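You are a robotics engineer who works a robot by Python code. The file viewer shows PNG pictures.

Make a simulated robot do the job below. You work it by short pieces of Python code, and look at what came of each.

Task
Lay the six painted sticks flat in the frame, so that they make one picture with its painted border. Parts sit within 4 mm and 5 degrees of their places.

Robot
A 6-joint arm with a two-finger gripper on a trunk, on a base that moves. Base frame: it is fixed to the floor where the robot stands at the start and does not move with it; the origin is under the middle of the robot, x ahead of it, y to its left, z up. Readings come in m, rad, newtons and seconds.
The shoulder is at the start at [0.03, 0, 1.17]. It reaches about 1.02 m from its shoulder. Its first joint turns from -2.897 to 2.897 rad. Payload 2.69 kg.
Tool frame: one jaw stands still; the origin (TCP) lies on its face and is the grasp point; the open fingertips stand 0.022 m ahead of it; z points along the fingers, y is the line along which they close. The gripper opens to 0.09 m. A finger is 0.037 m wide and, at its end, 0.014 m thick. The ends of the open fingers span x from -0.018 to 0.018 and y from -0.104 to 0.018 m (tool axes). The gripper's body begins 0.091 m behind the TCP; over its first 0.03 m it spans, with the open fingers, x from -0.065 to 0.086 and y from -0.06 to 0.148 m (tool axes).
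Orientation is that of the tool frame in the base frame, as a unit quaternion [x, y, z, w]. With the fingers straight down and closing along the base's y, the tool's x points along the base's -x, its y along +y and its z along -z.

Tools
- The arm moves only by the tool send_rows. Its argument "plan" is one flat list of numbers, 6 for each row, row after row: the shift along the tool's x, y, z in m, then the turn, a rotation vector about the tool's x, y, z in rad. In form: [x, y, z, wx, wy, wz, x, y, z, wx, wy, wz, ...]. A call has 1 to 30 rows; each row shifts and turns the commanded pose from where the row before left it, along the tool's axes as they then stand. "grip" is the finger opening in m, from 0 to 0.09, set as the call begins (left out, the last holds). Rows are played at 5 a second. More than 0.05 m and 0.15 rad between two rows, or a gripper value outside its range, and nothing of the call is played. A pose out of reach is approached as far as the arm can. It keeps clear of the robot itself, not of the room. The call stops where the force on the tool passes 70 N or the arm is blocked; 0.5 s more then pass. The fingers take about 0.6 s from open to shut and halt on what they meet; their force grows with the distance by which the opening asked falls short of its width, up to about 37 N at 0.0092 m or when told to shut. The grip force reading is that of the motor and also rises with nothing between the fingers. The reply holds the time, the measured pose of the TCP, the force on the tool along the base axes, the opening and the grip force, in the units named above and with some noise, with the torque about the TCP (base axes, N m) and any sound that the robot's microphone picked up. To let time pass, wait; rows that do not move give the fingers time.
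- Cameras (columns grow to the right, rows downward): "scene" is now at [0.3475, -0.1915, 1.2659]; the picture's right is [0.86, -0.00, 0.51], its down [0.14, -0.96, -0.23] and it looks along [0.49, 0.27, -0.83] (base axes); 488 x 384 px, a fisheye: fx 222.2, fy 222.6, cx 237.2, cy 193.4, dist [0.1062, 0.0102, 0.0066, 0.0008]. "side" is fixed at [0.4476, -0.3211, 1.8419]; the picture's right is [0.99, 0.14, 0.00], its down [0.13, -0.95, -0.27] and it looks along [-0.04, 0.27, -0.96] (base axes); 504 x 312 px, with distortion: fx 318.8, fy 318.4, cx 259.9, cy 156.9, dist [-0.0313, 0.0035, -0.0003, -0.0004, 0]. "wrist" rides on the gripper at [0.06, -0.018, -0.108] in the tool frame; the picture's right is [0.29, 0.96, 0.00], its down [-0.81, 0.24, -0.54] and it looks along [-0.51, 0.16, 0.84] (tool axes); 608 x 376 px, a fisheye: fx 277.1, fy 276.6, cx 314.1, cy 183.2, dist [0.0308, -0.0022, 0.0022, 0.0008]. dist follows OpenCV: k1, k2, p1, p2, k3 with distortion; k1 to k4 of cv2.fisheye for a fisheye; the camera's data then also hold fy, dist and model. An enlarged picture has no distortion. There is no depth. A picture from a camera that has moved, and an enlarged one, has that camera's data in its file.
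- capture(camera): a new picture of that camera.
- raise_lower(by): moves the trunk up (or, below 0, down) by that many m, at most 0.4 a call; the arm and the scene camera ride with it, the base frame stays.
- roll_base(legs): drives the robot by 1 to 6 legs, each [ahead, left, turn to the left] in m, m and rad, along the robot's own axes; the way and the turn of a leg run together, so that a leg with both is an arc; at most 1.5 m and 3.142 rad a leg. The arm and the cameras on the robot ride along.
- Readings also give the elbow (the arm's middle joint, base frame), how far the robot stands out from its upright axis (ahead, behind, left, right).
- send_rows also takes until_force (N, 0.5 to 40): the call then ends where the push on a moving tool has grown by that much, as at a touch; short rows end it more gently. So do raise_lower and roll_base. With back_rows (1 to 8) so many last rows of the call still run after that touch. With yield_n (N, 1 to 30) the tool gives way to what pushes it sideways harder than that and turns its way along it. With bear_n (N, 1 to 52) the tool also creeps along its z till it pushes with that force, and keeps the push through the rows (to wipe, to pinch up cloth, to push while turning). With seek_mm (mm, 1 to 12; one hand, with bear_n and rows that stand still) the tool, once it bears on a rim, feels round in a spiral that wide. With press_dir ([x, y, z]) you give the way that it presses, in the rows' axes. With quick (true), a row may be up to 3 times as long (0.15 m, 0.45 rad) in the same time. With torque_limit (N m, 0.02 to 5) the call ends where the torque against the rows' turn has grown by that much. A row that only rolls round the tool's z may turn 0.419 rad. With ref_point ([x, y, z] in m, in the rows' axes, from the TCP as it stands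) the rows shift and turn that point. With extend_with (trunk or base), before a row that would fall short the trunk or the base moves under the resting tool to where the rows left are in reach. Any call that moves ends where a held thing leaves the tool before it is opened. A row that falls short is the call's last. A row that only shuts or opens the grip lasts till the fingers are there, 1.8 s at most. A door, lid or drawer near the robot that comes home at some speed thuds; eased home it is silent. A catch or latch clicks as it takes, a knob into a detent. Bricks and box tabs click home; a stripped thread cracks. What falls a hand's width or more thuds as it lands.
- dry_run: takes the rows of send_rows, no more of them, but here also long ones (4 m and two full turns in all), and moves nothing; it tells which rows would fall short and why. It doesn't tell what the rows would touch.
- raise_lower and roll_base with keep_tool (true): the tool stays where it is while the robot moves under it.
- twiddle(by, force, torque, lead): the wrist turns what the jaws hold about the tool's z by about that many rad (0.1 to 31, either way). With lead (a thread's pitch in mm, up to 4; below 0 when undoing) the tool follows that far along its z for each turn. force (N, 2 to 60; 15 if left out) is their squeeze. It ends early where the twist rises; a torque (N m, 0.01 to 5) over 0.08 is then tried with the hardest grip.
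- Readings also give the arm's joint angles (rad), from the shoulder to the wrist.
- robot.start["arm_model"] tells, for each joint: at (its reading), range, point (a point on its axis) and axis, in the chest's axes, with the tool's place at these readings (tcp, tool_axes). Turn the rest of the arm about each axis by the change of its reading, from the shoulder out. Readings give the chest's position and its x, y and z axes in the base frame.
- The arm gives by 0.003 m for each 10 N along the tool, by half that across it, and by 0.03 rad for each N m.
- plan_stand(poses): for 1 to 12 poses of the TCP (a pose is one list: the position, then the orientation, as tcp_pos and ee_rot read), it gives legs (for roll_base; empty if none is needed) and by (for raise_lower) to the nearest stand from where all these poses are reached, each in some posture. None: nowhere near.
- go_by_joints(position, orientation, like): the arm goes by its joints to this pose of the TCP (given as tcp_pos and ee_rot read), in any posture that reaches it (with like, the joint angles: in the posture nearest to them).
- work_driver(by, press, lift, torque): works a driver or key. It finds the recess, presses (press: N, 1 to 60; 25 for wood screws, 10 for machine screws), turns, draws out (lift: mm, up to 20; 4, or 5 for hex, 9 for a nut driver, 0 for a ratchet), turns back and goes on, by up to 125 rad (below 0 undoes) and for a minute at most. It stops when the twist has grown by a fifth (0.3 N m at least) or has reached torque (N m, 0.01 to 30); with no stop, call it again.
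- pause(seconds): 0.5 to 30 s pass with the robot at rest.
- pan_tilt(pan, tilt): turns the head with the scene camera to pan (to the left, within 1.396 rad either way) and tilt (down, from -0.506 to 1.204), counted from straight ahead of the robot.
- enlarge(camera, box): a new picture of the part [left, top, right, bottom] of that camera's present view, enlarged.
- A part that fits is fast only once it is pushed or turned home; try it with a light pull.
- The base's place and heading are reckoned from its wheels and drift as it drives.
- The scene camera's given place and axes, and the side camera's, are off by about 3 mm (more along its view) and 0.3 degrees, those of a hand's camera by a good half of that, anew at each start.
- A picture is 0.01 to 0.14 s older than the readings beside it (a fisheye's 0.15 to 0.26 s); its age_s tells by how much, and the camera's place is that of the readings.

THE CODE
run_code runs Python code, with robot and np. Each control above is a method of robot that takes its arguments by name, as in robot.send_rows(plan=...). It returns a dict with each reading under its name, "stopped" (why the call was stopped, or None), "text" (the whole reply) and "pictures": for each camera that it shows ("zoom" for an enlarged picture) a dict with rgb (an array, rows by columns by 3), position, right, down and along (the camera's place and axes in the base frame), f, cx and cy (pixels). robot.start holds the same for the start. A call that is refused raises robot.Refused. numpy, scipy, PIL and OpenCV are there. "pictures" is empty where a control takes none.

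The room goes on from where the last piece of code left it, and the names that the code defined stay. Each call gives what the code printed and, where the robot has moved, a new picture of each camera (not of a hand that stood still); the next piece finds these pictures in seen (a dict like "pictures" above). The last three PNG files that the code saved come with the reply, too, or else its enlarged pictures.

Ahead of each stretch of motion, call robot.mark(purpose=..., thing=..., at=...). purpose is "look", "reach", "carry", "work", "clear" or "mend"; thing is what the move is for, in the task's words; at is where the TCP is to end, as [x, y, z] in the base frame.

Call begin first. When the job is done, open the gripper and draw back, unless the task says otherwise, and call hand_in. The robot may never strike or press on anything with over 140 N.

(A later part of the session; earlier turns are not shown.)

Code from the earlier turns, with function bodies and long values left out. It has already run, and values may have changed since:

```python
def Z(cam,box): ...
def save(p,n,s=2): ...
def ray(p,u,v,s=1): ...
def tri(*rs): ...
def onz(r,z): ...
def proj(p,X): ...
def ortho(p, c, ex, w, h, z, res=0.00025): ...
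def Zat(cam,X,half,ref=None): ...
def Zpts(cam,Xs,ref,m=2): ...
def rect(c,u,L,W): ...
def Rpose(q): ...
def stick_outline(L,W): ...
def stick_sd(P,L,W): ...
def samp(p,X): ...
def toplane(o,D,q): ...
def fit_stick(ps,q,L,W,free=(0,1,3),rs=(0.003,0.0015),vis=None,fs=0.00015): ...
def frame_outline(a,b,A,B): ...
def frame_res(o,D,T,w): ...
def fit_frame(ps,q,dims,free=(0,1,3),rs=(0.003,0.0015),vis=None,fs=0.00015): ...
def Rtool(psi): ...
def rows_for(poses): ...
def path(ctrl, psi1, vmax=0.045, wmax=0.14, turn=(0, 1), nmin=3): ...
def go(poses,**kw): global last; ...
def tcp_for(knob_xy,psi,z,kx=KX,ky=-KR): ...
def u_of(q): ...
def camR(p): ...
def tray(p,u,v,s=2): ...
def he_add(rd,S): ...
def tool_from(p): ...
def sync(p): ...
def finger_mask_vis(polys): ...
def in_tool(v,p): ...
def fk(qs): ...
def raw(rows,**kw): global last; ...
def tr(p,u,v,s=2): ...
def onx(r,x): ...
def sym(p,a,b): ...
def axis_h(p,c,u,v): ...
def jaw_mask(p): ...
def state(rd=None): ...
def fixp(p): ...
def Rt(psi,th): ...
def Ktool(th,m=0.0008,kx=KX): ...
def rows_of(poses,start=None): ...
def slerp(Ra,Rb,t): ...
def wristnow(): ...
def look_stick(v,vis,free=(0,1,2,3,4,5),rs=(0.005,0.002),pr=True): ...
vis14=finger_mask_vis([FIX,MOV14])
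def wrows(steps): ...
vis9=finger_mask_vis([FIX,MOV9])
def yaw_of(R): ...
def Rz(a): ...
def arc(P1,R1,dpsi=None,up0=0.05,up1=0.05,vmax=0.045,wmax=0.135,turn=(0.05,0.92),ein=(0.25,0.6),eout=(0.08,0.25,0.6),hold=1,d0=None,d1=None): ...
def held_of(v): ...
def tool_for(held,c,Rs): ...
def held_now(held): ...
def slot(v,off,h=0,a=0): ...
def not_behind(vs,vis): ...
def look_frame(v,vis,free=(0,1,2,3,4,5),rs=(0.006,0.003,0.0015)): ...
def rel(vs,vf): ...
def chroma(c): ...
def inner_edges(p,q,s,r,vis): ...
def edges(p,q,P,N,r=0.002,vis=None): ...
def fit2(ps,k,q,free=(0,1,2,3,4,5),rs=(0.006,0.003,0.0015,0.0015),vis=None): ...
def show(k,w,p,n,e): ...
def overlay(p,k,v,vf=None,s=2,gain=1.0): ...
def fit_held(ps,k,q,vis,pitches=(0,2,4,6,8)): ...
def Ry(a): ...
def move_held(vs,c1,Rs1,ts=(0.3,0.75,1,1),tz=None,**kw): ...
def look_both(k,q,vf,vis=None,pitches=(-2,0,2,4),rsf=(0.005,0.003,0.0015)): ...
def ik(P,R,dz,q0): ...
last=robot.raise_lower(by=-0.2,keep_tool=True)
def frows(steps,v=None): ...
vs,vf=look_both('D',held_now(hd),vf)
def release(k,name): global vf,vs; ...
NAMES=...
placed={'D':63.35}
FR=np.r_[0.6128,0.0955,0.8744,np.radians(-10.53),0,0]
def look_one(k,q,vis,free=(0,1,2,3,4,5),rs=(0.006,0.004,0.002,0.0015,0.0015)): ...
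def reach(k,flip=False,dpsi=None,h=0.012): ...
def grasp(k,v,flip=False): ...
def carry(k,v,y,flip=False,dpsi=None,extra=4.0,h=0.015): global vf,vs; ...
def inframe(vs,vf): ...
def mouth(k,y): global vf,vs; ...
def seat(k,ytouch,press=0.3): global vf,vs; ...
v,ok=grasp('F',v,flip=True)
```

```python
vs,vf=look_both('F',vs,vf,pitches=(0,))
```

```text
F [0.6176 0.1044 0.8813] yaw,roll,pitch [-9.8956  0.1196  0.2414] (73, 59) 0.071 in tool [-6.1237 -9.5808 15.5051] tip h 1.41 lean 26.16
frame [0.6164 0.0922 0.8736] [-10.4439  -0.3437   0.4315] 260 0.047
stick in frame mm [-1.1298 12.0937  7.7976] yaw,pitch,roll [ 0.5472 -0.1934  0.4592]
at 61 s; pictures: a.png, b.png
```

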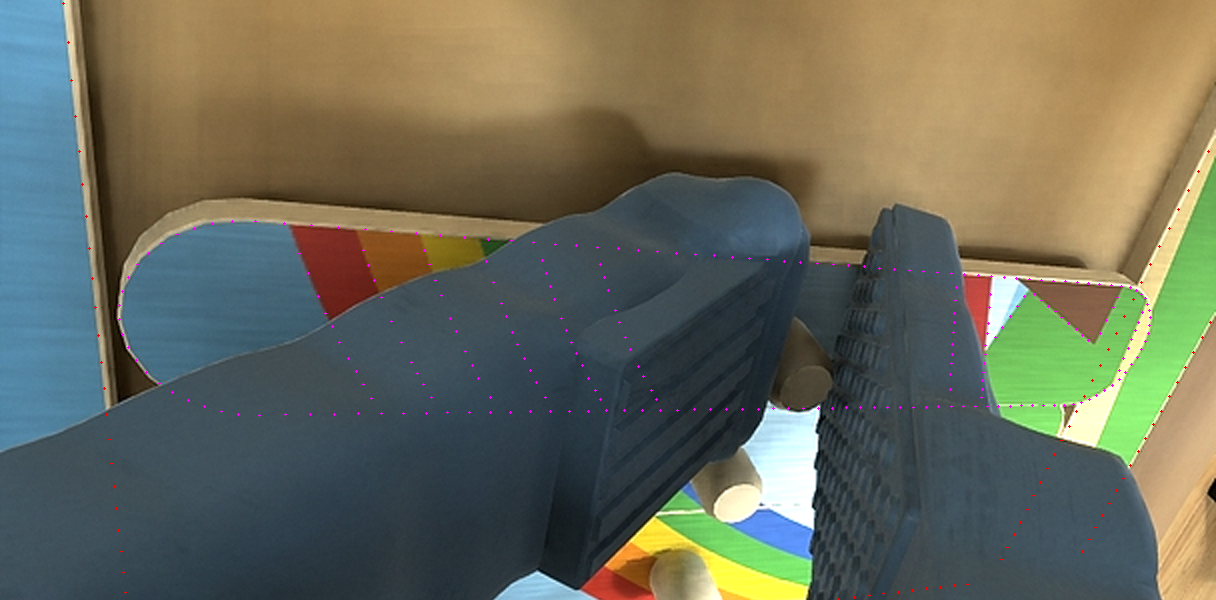

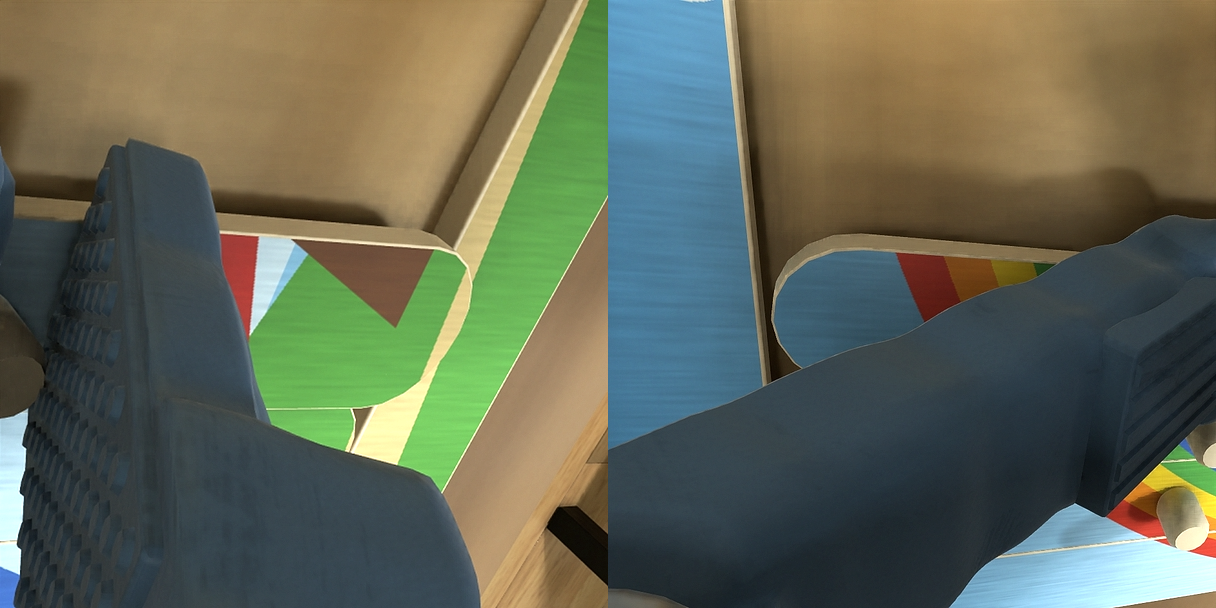

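```python
def mouth(k,y,h=0.0058,x=0):
    global vs,vf
    q=move_held(vs,slot(vf,y/1000,h,x/1000),Rpose(vf[:6]),ts=(0.4,0.85,1,1),tz=(0.2,0.7,1,1))
    vs,vf=look_both(k,q,vf,pitches=(-2,0,2))
def seat(k,ytouch,press=0.3,x=0):
    global vs,vf
    c,a=inframe(vs,vf)
    if abs(c[0])>1.6 or abs(a[1])>1.2 or c[1]+63*abs(np.radians(a[0]))>ytouch-0.3:print('not lined up');return False
    hd=held_of(vs);dy=ytouch+press-c[1];h=c[2]
    raw(frows([(x-c[0],0,-(h-4.8)*0.5),(0,0,-(h-4.8)*0.5-1.0),(0,0.1*dy,-1.3),(0,0.35*dy,-1.0),(0,0.35*dy,-0.7),(0,0.2*dy,-0.6),(0,0,-0.6),(0,0,-0.5)]),until_force=2.2)
    vs,vf=look_both(k,held_now(hd),vf,pitches=(-2,0,2));return True
seat('F',13.4)
```

```text
stopped stopped in row 6: the force on the tool changed by as much as was asked; the commanded pose now lies on the row's line, as far along as the tool got tcp [0.6167, 0.1001, 0.8932] fk [ 0.6119  0.101  -0.0736] F [-0.7, 0.4, 0.1] T [0.01, 0.02, -0.01] gap 0.0077 6.3
F [0.6194 0.1057 0.8749] yaw,roll,pitch [-9.9832  0.0388 -0.1025] (80, 57) 0.056 in tool [-6.15   -9.6402 15.5977] tip h 1.56 lean 26.41
frame [0.6161 0.0936 0.8749] [-10.4685  -0.0952  -0.064 ] 256 0.033
stick in frame mm [ 1.0181 12.573   0.0269] yaw,pitch,roll [ 0.4853 -0.0393  0.1345]
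at 62 s; pictures: scene, wrist, side, a.png, b.png
```

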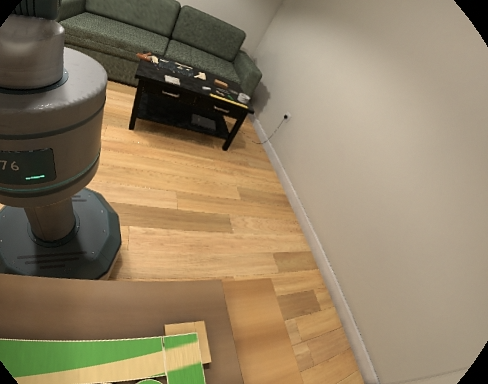

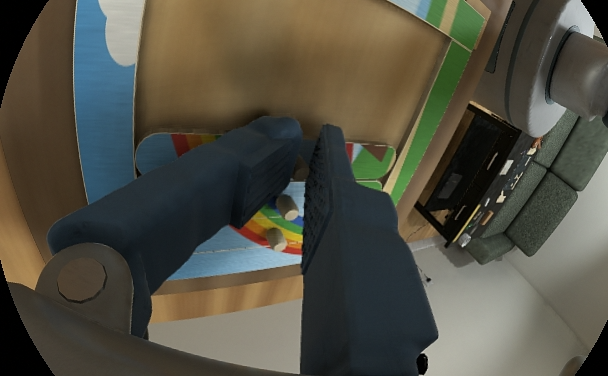

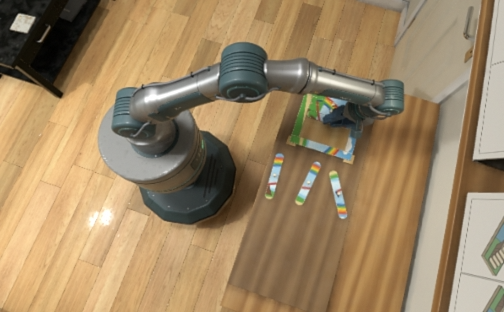

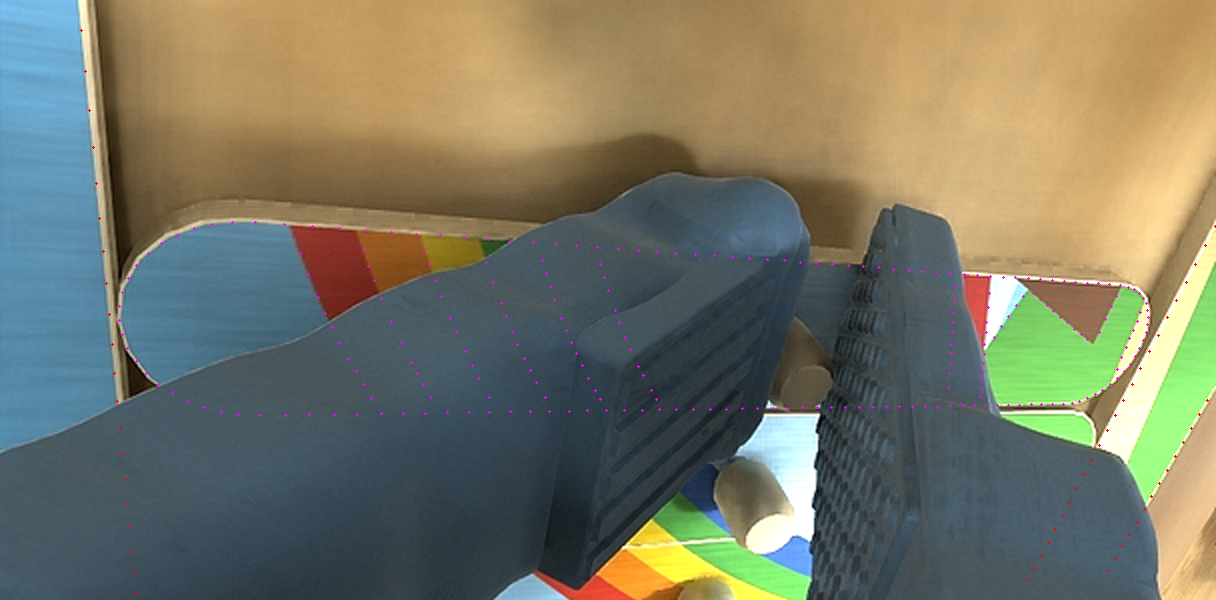

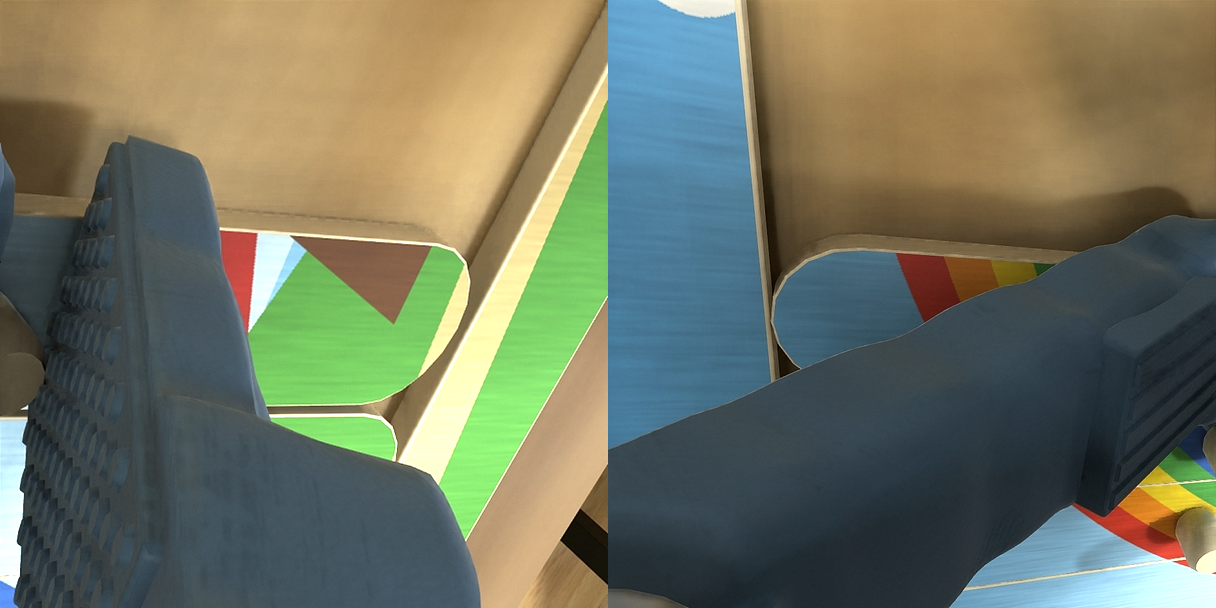

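```python
def release(k,name,sg=1):
    global vs,vf
    P,R=state()
    robot.mark(purpose='clear',thing=name,at=[float(x) for x in P+[0,0,0.02]])
    raw(frows([(0,0,0.8),(0,0,1.4),(0,0,1.8),(0,0,3),(0,0,6),(0,0,5.2),(0,0,1.8)]),grip=0.014)
    vs,vf=look_both(k,vs,vf,vis=vis14,pitches=(0,))
release('F',NAMES['F']);c,a=inframe(vs,vf);placed['F']=c[1]
if abs(c[2])<0.6 and c[1]>11: v=reach('A')
```

```text
stopped None tcp [0.616, 0.1004, 0.9124] fk [ 0.6109  0.1008 -0.0542] F [-0.2, 0.1, 0.2] T [0.01, 0.05, 0.0] gap 0.0134 0.0
F [0.6202 0.1054 0.8769] yaw,roll,pitch [-10.0185   0.3615  -0.0465] (98, 54) 0.041 in tool [ -6.0005 -18.6898  30.2948] tip h 18.73 lean 26.36
frame [0.6169 0.0932 0.877 ] [-10.5625  -0.1022  -0.0742] 246 0.038
stick in frame mm [ 1.0267 12.5991 -0.1182] yaw,pitch,roll [0.5441 0.0267 0.4645]
17 every row is in reach
stopped None tcp [0.4673, -0.0997, 0.8979] fk [ 0.4634 -0.0971 -0.0704] F [0.0, 0.0, -0.7] T [0.04, 0.03, -0.03] gap 0.0134 0.1
[0.4, 0.298, 0.0, 2.016, 0.415, 0.96, -0.527]
A [ 0.4631 -0.1053  0.8689] yaw,roll,pitch [82.3738  0.0018 -0.0359] (126, 158) 0.062 in tool [  3.5289 -15.5901  25.2093] tip h 11.56 lean 19.86
at 69 s; pictures: scene, wrist, side, b.png, a.png
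```

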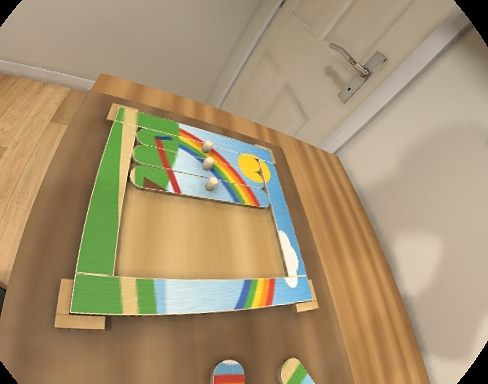

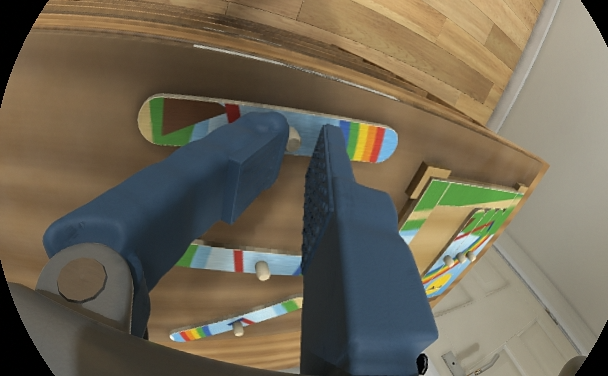

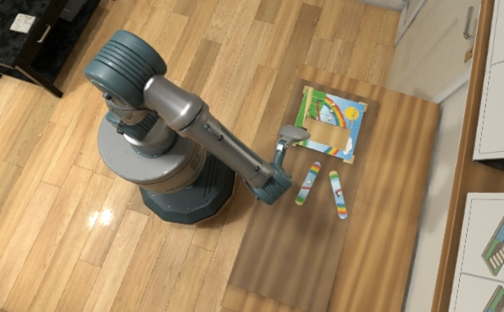

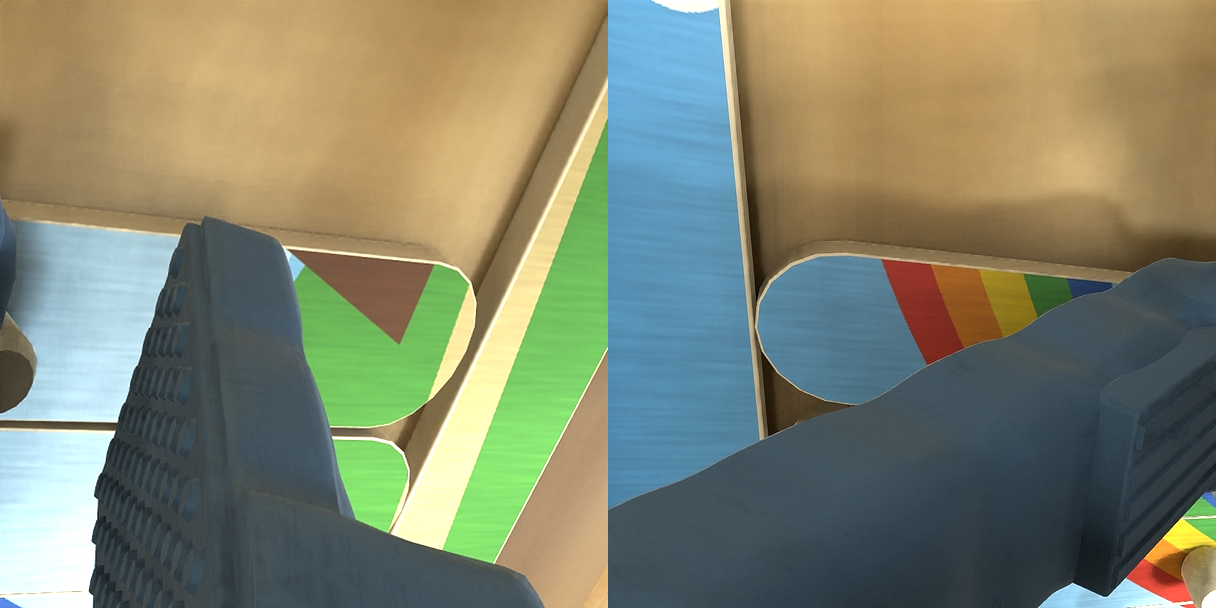

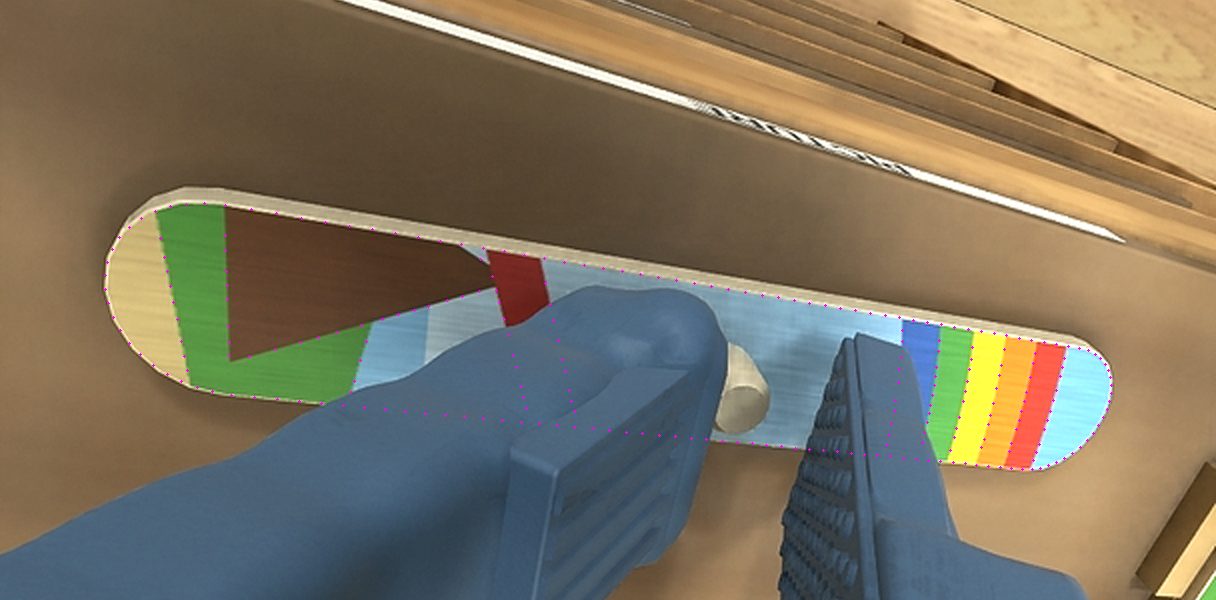

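```python
v,ok=grasp('A',v);print(ok)
if ok: carry('A',v,-15.0,extra=3.5 if last['finger_force']>6.5 else 1.0)
```

```text
stopped stopped in row 9: the force on the tool changed by as much as was asked; the commanded pose now lies on the row's line, as far along as the tool got tcp [0.4681, -0.1012, 0.8868] fk [ 0.4643 -0.0983 -0.0818] F [-0.1, -0.3, 0.6] T [-0.03, 0.01, 0.04] gap 0.0134 0.1
A [ 0.4629 -0.1047  0.8692] yaw,roll,pitch [82.462   0.0057 -0.0536] (111, 150) 0.056 in tool [ 4.7721 -9.8272 15.1045] tip h 0.1 lean 19.87
stopped None tcp [0.4683, -0.1011, 0.887] fk [ 0.4647 -0.0988 -0.0816] F [-0.8, -0.5, 1.5] T [0.04, -0.02, -0.01] gap 0.0073 22.4
A [ 0.4632 -0.1034  0.8696] yaw,roll,pitch [82.4436  0.0742 -0.1181] (113, 174) 0.055 in tool [ 4.7385 -8.7663 15.3659] tip h 0.0 lean 19.99
False
at 72 s; pictures: scene, wrist, side, a.png
```

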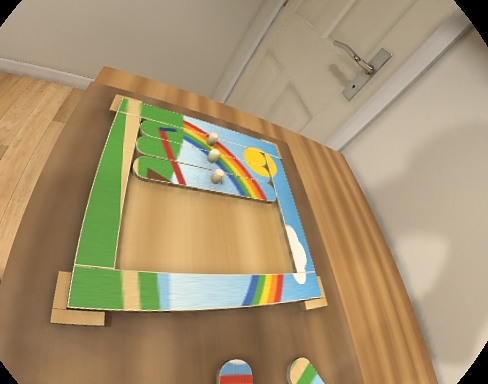

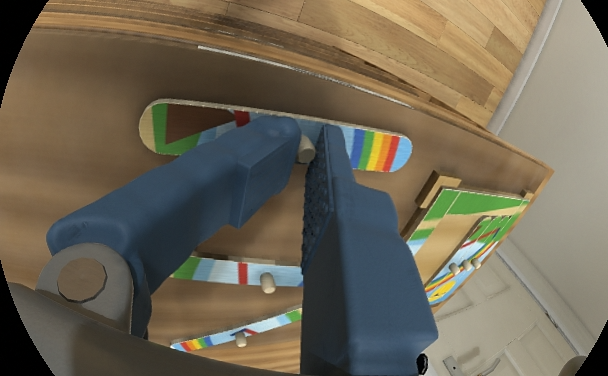

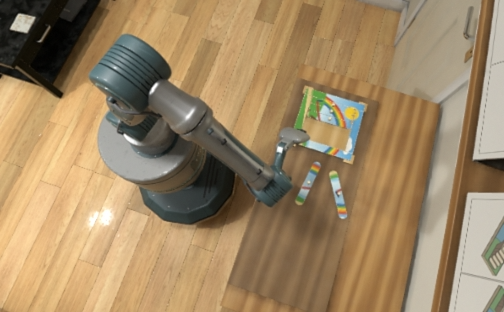

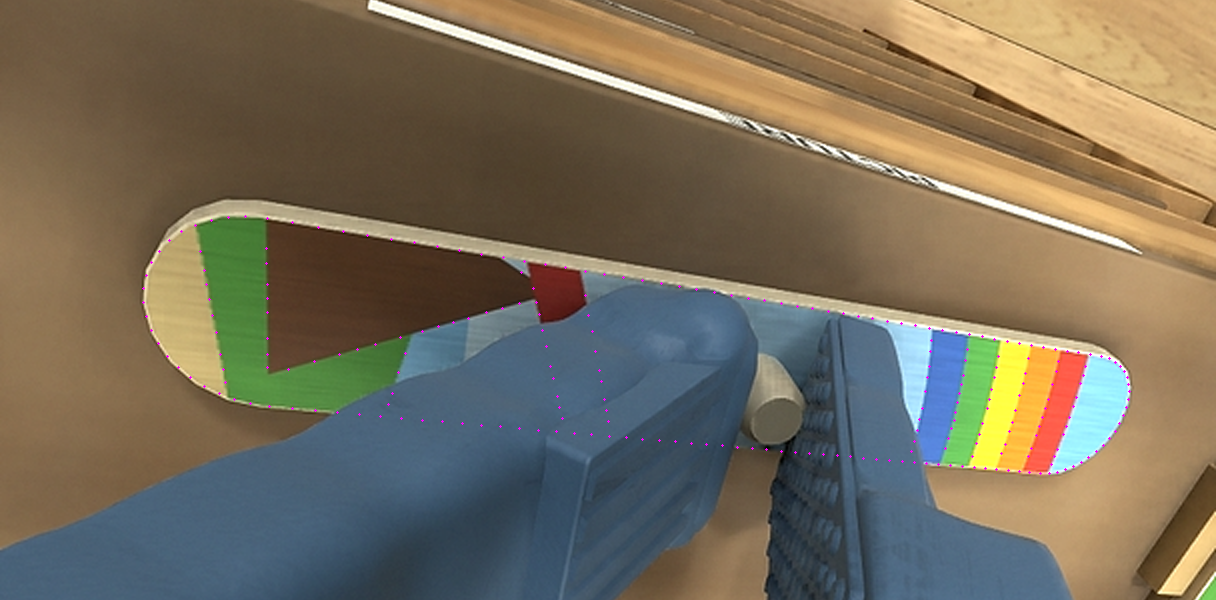

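```python
hd=held_of(v)
robot.mark(purpose='carry',thing=NAMES['A'],at=[float(x) for x in tool_for(hd,slot(FR,-0.0116),Rpose(FR))[0]])
raw(wrows([[0,0,0.002],[0,0,0.005],[0,0,0.003]]))
v=look_one('A',held_now(hd),vis9)
save(Z('wrist',[240,95,340,190]),'b.png')
```

```text
stopped None tcp [0.4675, -0.1013, 0.8971] fk [ 0.4649 -0.0984 -0.0708] F [0.5, -0.6, 1.2] T [-0.01, 0.01, -0.01] gap 0.0073 22.0
A [ 0.4625 -0.1035  0.8799] yaw,roll,pitch [82.5063 -0.0701  1.2134] (108, 168) 0.051 in tool [ 4.7404 -8.5134 15.2076] tip h -0.06 lean 21.16
at 73 s; pictures: scene, wrist, side, a.png, b.png
```

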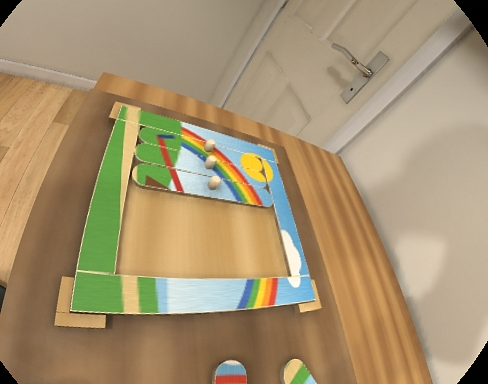

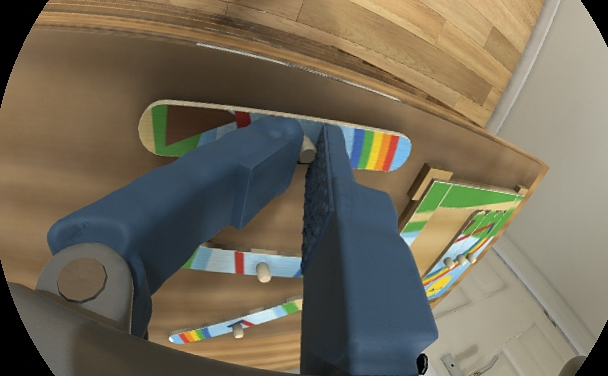

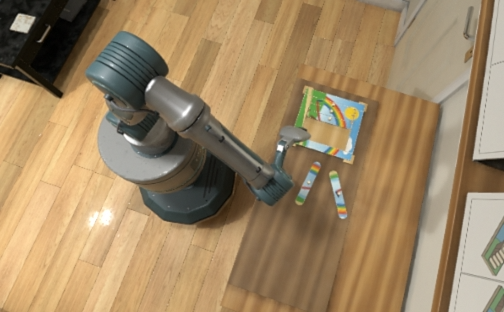

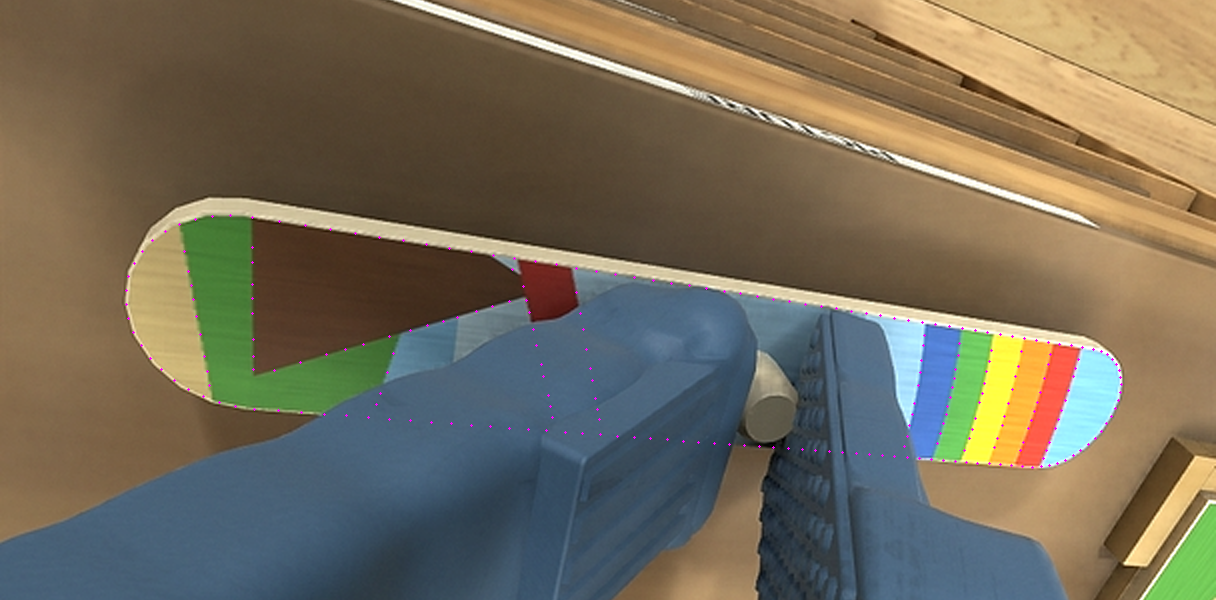

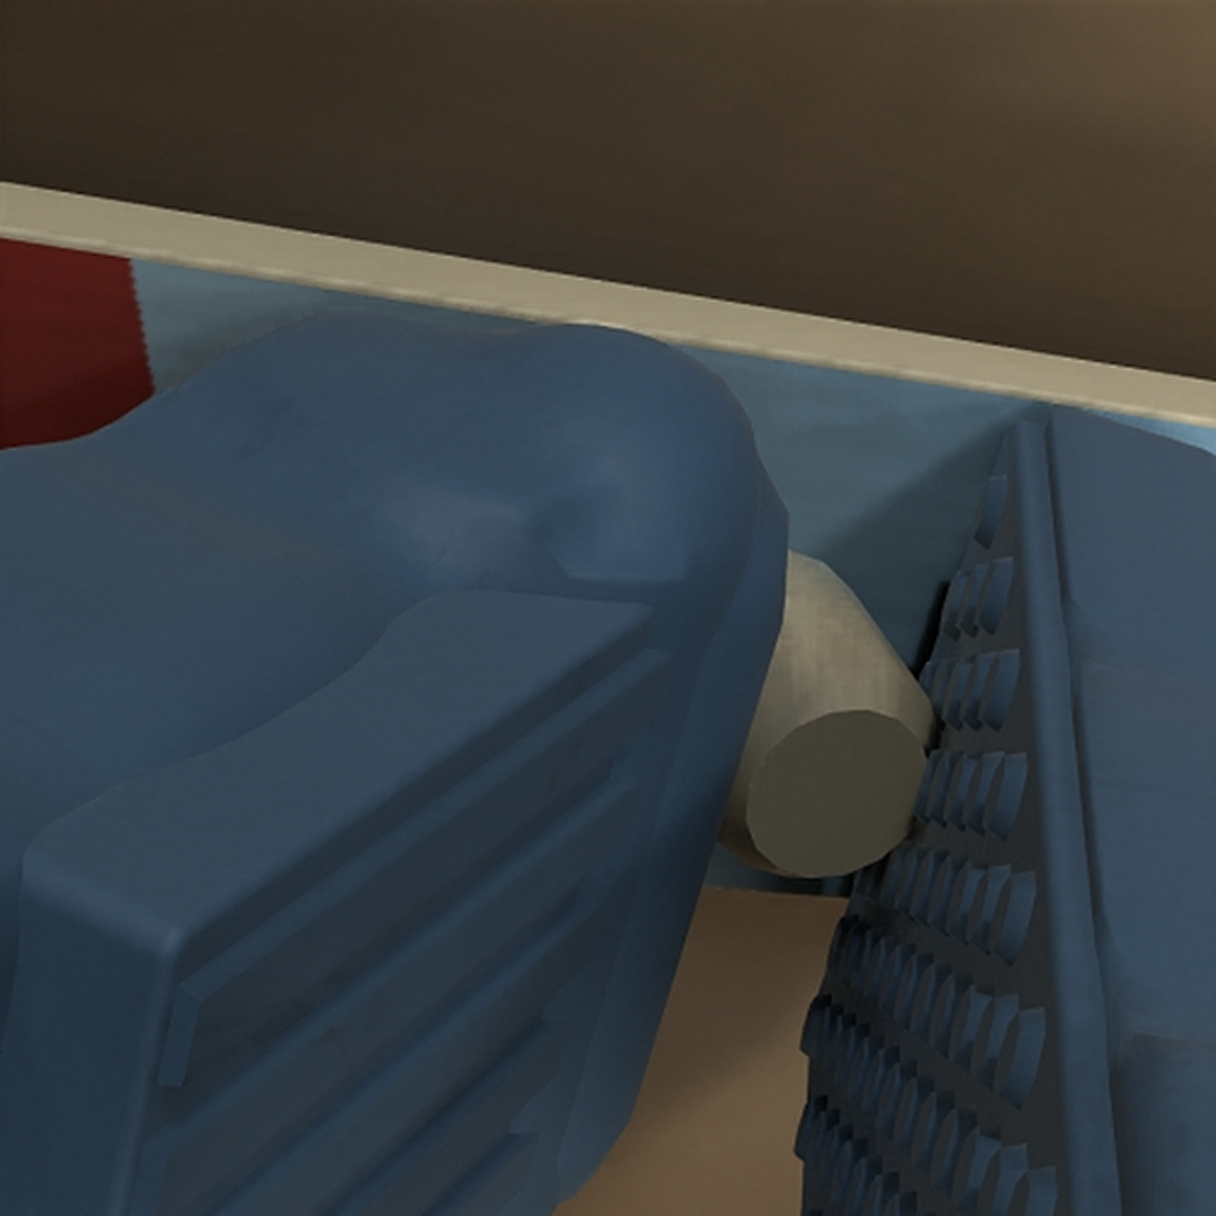

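```python
carry('A',v,-15.3,extra=4.0,h=0.016)
```

```text
18 every row is in reach
stopped None tcp [0.6112, 0.0742, 0.9069] fk [ 0.6068  0.0755 -0.0604] F [-0.9, 0.4, -0.3] T [0.0, 0.03, 0.0] gap 0.0069 20.3
[-0.188, 0.353, 0.0, 1.925, -0.332, 0.473, 2.206]
A [0.6092 0.0792 0.8886] yaw,roll,pitch [-10.7884   0.4304   7.2321] (90, 124) 0.074 in tool [  4.5457 -10.289   15.3607] tip h 2.63 lean 32.25
frame [0.6138 0.094  0.8743] [-10.4269   0.0415  -0.2175] 239 0.061
stick in frame mm [ -1.775  -15.3675  14.3346] yaw,pitch,roll [-0.3672  7.4494  0.3871]
at 78 s; pictures: scene, wrist, side, a.png, b.png
```

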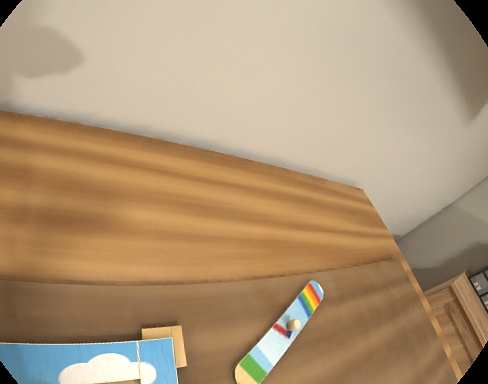

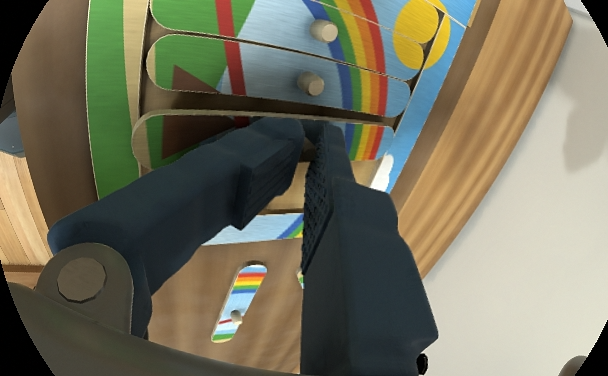

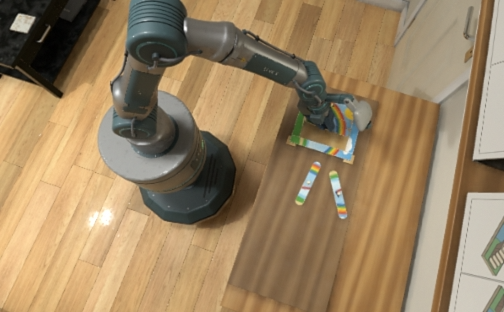

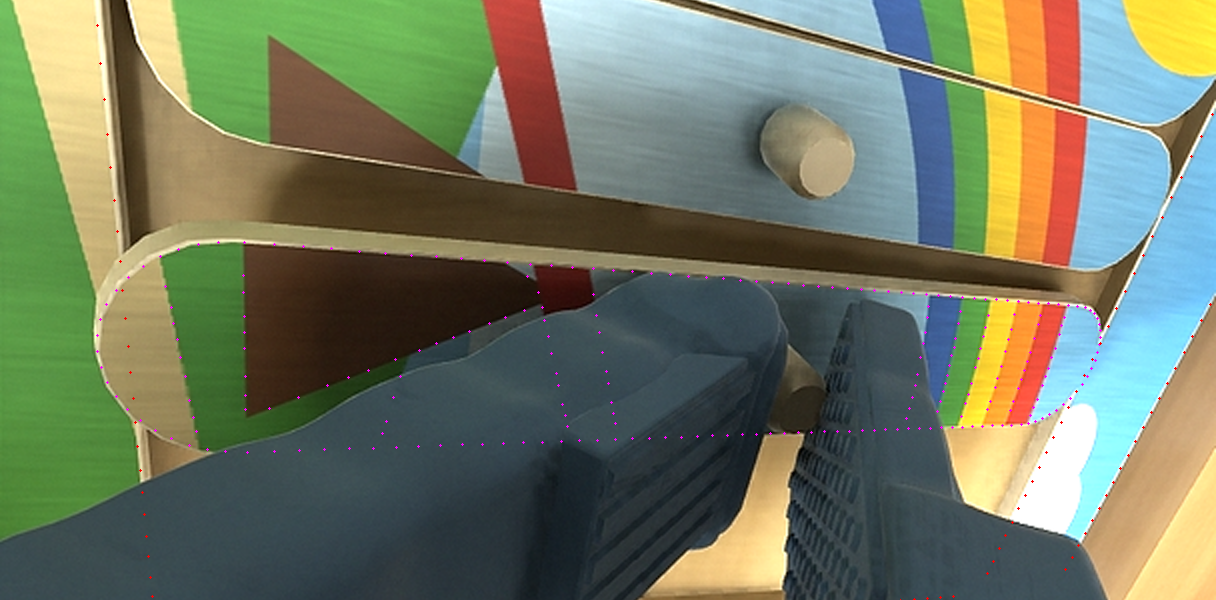

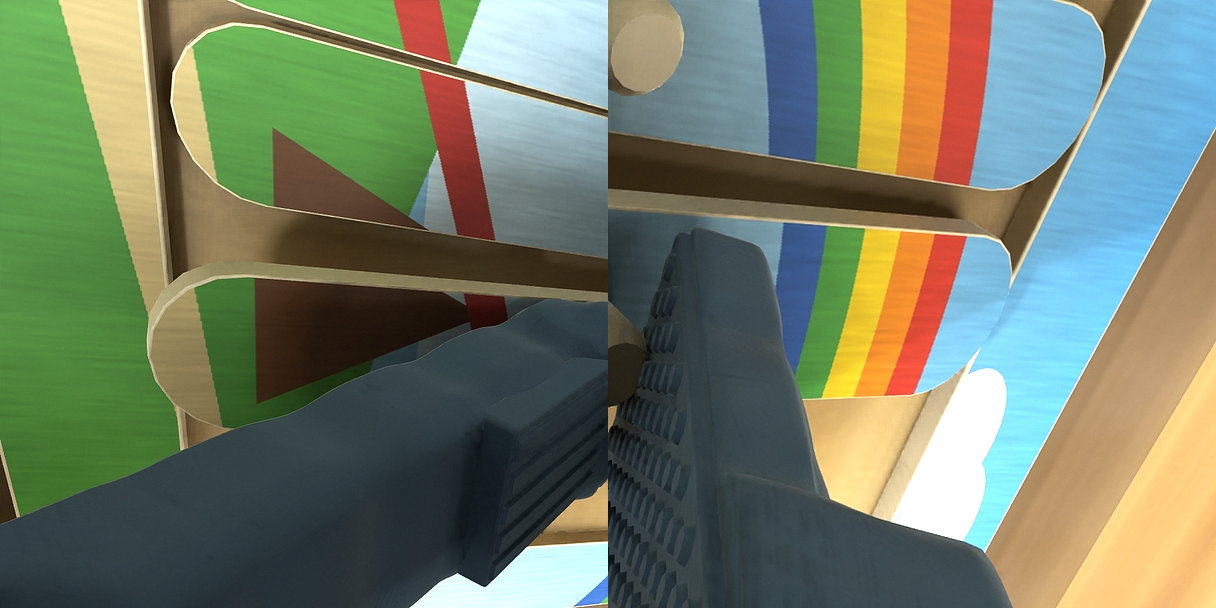

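```python
mouth('A',-14.8,h=0.0062)
```

```text
stopped None tcp [0.6106, 0.0753, 0.8981] fk [ 0.6057  0.0768 -0.0691] F [0.8, -0.3, -0.7] T [0.01, 0.01, 0.0] gap 0.0069 20.1
A [0.6108 0.0796 0.8796] yaw,roll,pitch [-10.7943  -0.419    0.5653] (72, 122) 0.039 in tool [  4.538  -10.3309  15.2974] tip h 2.72 lean 32.94
frame [0.6127 0.0955 0.8719] [-10.3531  -0.3618  -0.536 ] 244 0.05
stick in frame mm [  1.0623 -15.9604   7.5837] yaw,pitch,roll [-0.4343  1.1041 -0.0613]
at 78 s; pictures: scene, wrist, side, a.png, b.png
```

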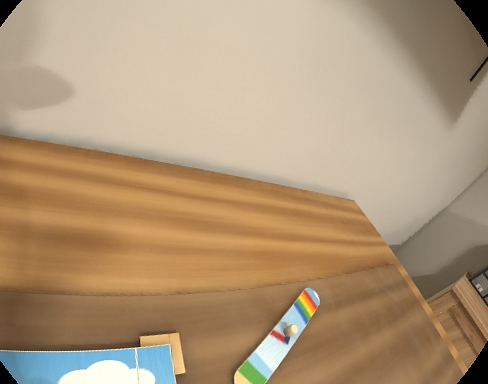

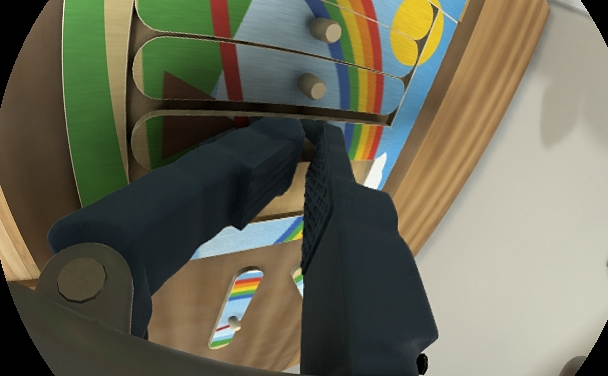

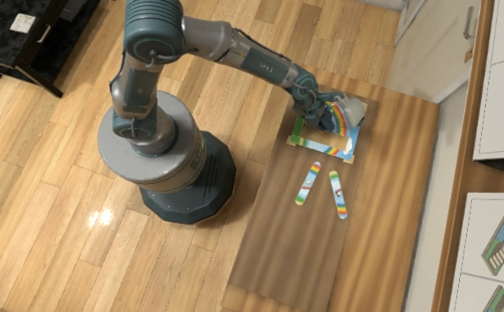

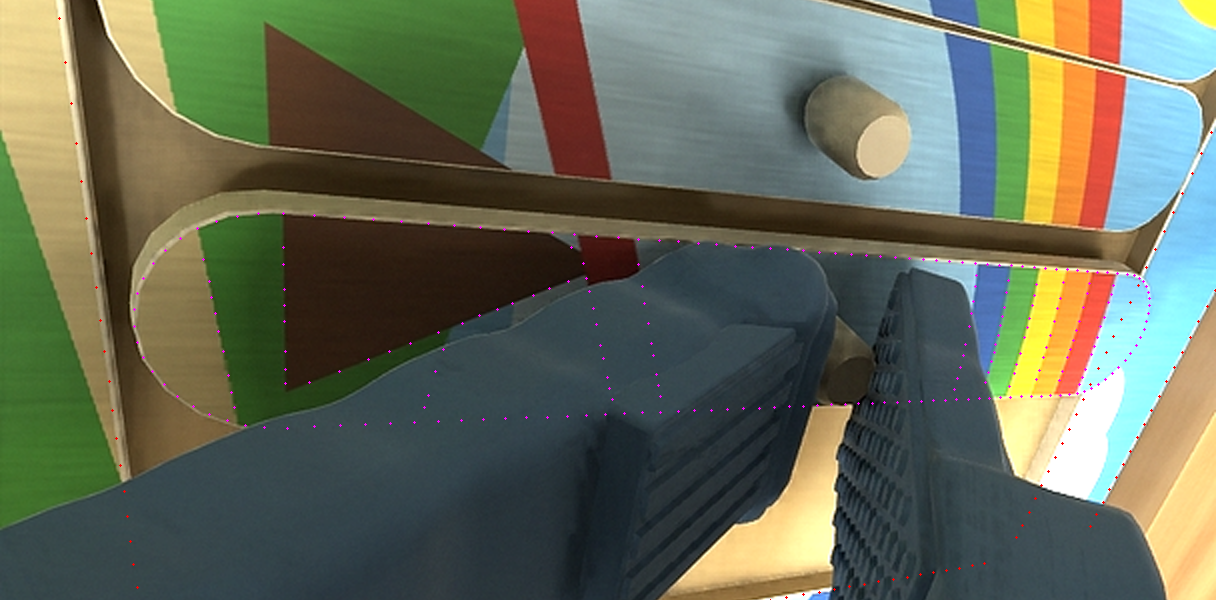

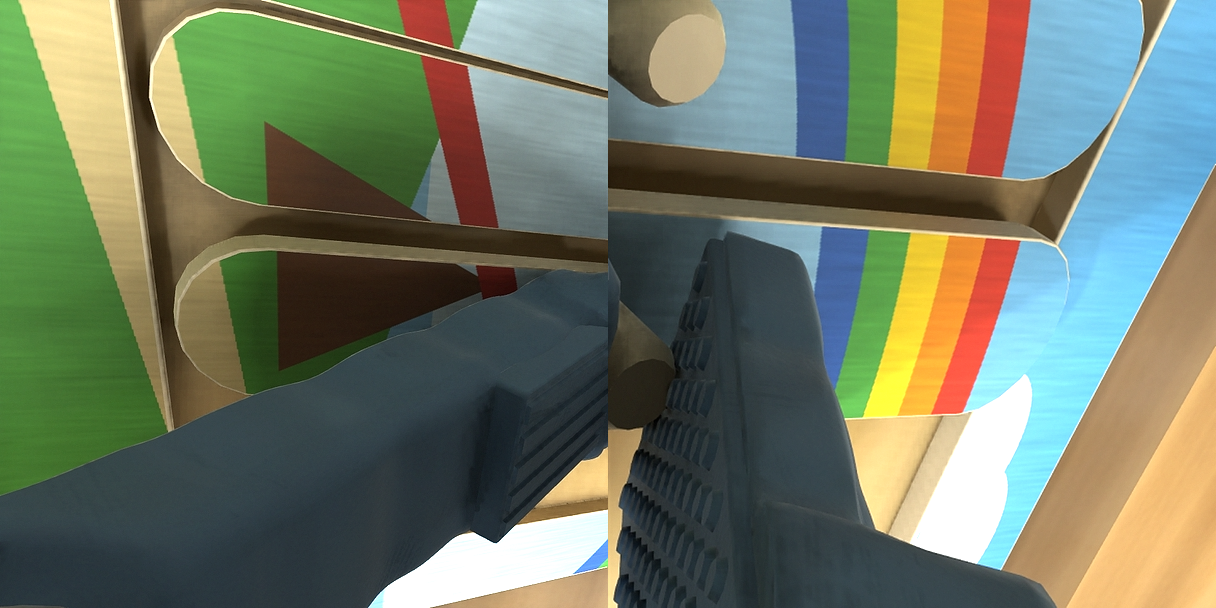

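```python
def settle(k):
    global last,vs,vf
    hd=held_of(vs);last=robot.pause(seconds=0.5);print(last['tcp_pos'],last['ft_force'],last['finger_gap'],last['finger_force'])
    vs,vf=look_both(k,held_now(hd),FR,pitches=(0,2))
settle('A')
c,a=inframe(vs,vf)
if abs(c[0])<0.8: seat('A',-11.6,x=0.5*c[0])
```

```text
[0.6101, 0.0753, 0.8977] [-0.1, 0.3, 0.2] 0.0069 19.9
A [0.6104 0.0797 0.8792] yaw,roll,pitch [-10.8048  -0.2934   0.4823] (77, 122) 0.041 in tool [  4.5281 -10.3232  15.3375] tip h 2.74 lean 32.88
frame [0.613  0.0955 0.8735] [-10.4094   0.14    -0.1777] 244 0.053
stick in frame mm [  0.3    -16.0671   5.6849] yaw,pitch,roll [-0.397   0.659  -0.4347]
stopped stopped in row 8: the force on the tool changed by as much as was asked; the commanded pose now lies on the row's line, as far along as the tool got tcp [0.6111, 0.0808, 0.8949] fk [ 0.6057  0.0821 -0.0738] F [0.5, -0.9, -0.3] T [-0.06, 0.01, -0.01] gap 0.0065 19.9
A [0.6114 0.0851 0.8764] yaw,roll,pitch [-10.5482  -0.6541   0.7377] (104, 122) 0.045 in tool [  4.5355 -10.3075  15.3105] tip h 2.74 lean 33.1
frame [0.6135 0.0961 0.8752] [-10.4652   0.0082  -0.1708] 264 0.063
stick in frame mm [ -0.1479 -11.1991   1.2194] yaw,pitch,roll [-0.0832  0.9085 -0.6625]
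at 81 s; pictures: scene, wrist, side, a.png, b.png
```

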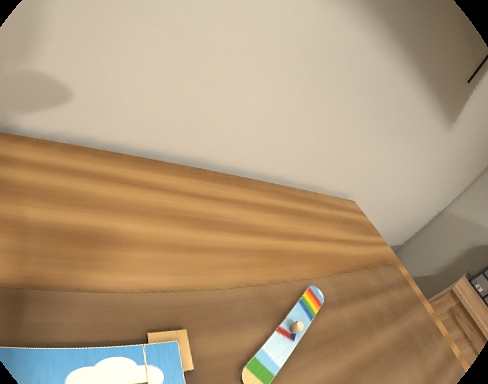

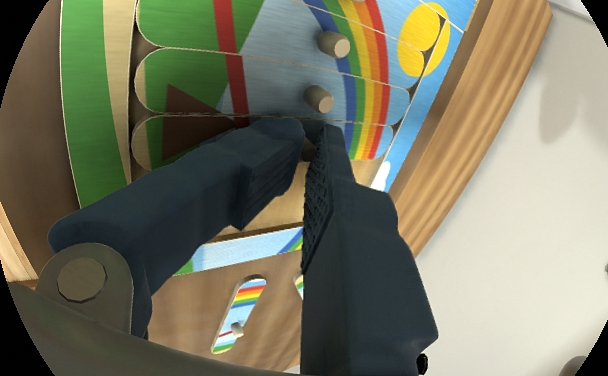

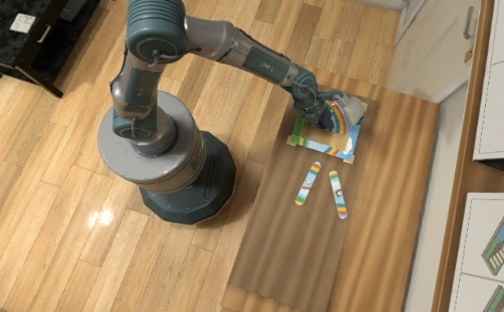

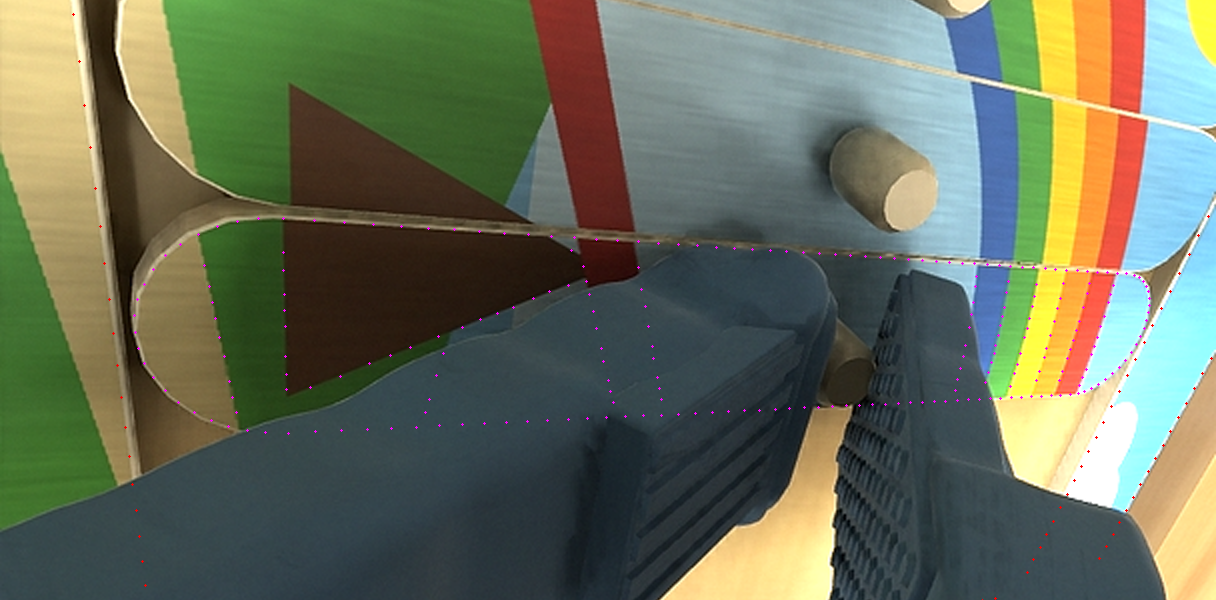

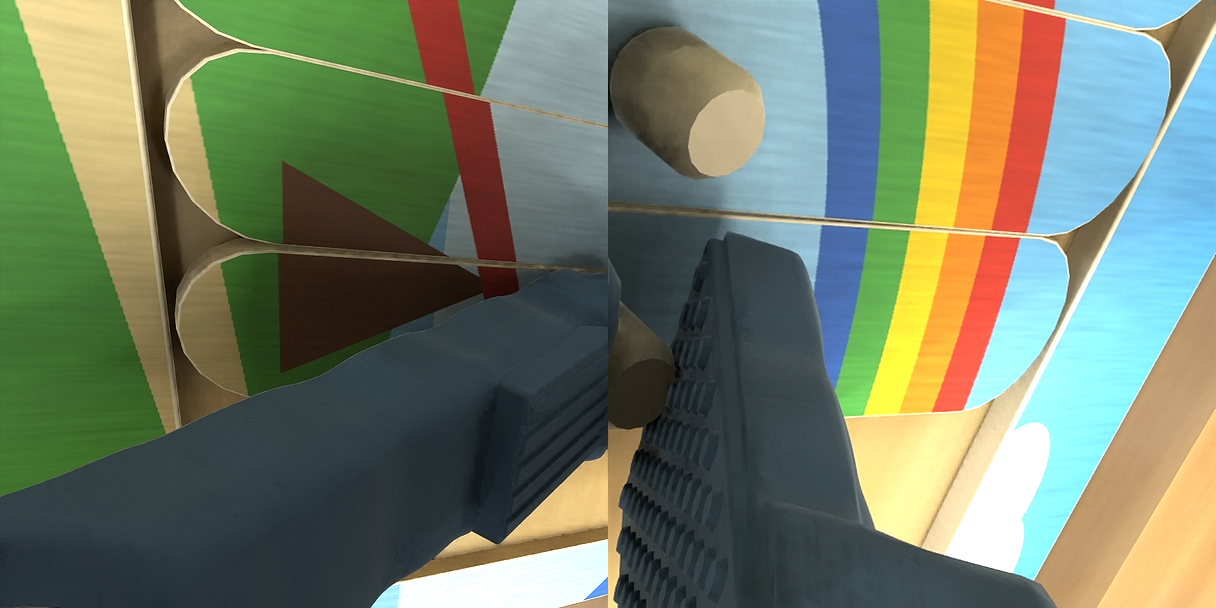

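```python
def release(k,name,steps=(0.8,1.4,1.8,3,6,5.2,1.8)):
    global vs,vf
    P,R=state()
    robot.mark(purpose='clear',thing=name,at=[float(x) for x in P+[0,0,0.02]])
    raw(frows([(0,0,s) for s in steps]),grip=0.014)
    q=vs[:6].copy();q[2]=vf[2];q[4:]=0
    vs,vf=look_both(k,q,vf,vis=vis14,pitches=(0,))
release('A',NAMES['A'],(0.3,1.1,1.8,3.3,6,5.5,2));c,a=inframe(vs,vf);placed['A']=c[1]
if abs(c[2])<0.6 and abs(a[1])<0.5 and c[1]>-13.5: v=reach('B')
```

```text
stopped None tcp [0.6102, 0.0808, 0.9136] fk [ 0.6061  0.0817 -0.0546] F [-0.9, 0.5, -0.7] T [-0.01, -0.02, 0.0] gap 0.0136 0.0
A [0.6092 0.0848 0.876 ] yaw,roll,pitch [-10.4848   0.0519  -0.0816] (129, 146) 0.038 in tool [  3.9237 -21.5888  30.8237] tip h 21.75 lean 32.31
frame [0.6124 0.0958 0.8759] [-10.445    0.0771  -0.0791] 249 0.045
stick in frame mm [ -1.1211 -11.4279   0.1497] yaw,pitch,roll [-0.0398 -0.0026 -0.0253]
16 every row is in reach
stopped None tcp [0.5756, -0.108, 0.8992] fk [ 0.5718 -0.106  -0.068 ] F [0.3, 0.2, -0.5] T [-0.01, -0.01, -0.01] gap 0.0136 0.0
[0.342, 0.48, 0.0, 1.717, 0.419, 0.991, -0.25]
B [ 0.5687 -0.1115  0.8682] yaw,roll,pitch [70.681  -0.0496 -0.0083] (166, 146) 0.039 in tool [  5.346  -15.7387  27.2726] tip h 13.54 lean 19.83
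at 87 s; pictures: scene, wrist, side, b.png, a.png
```

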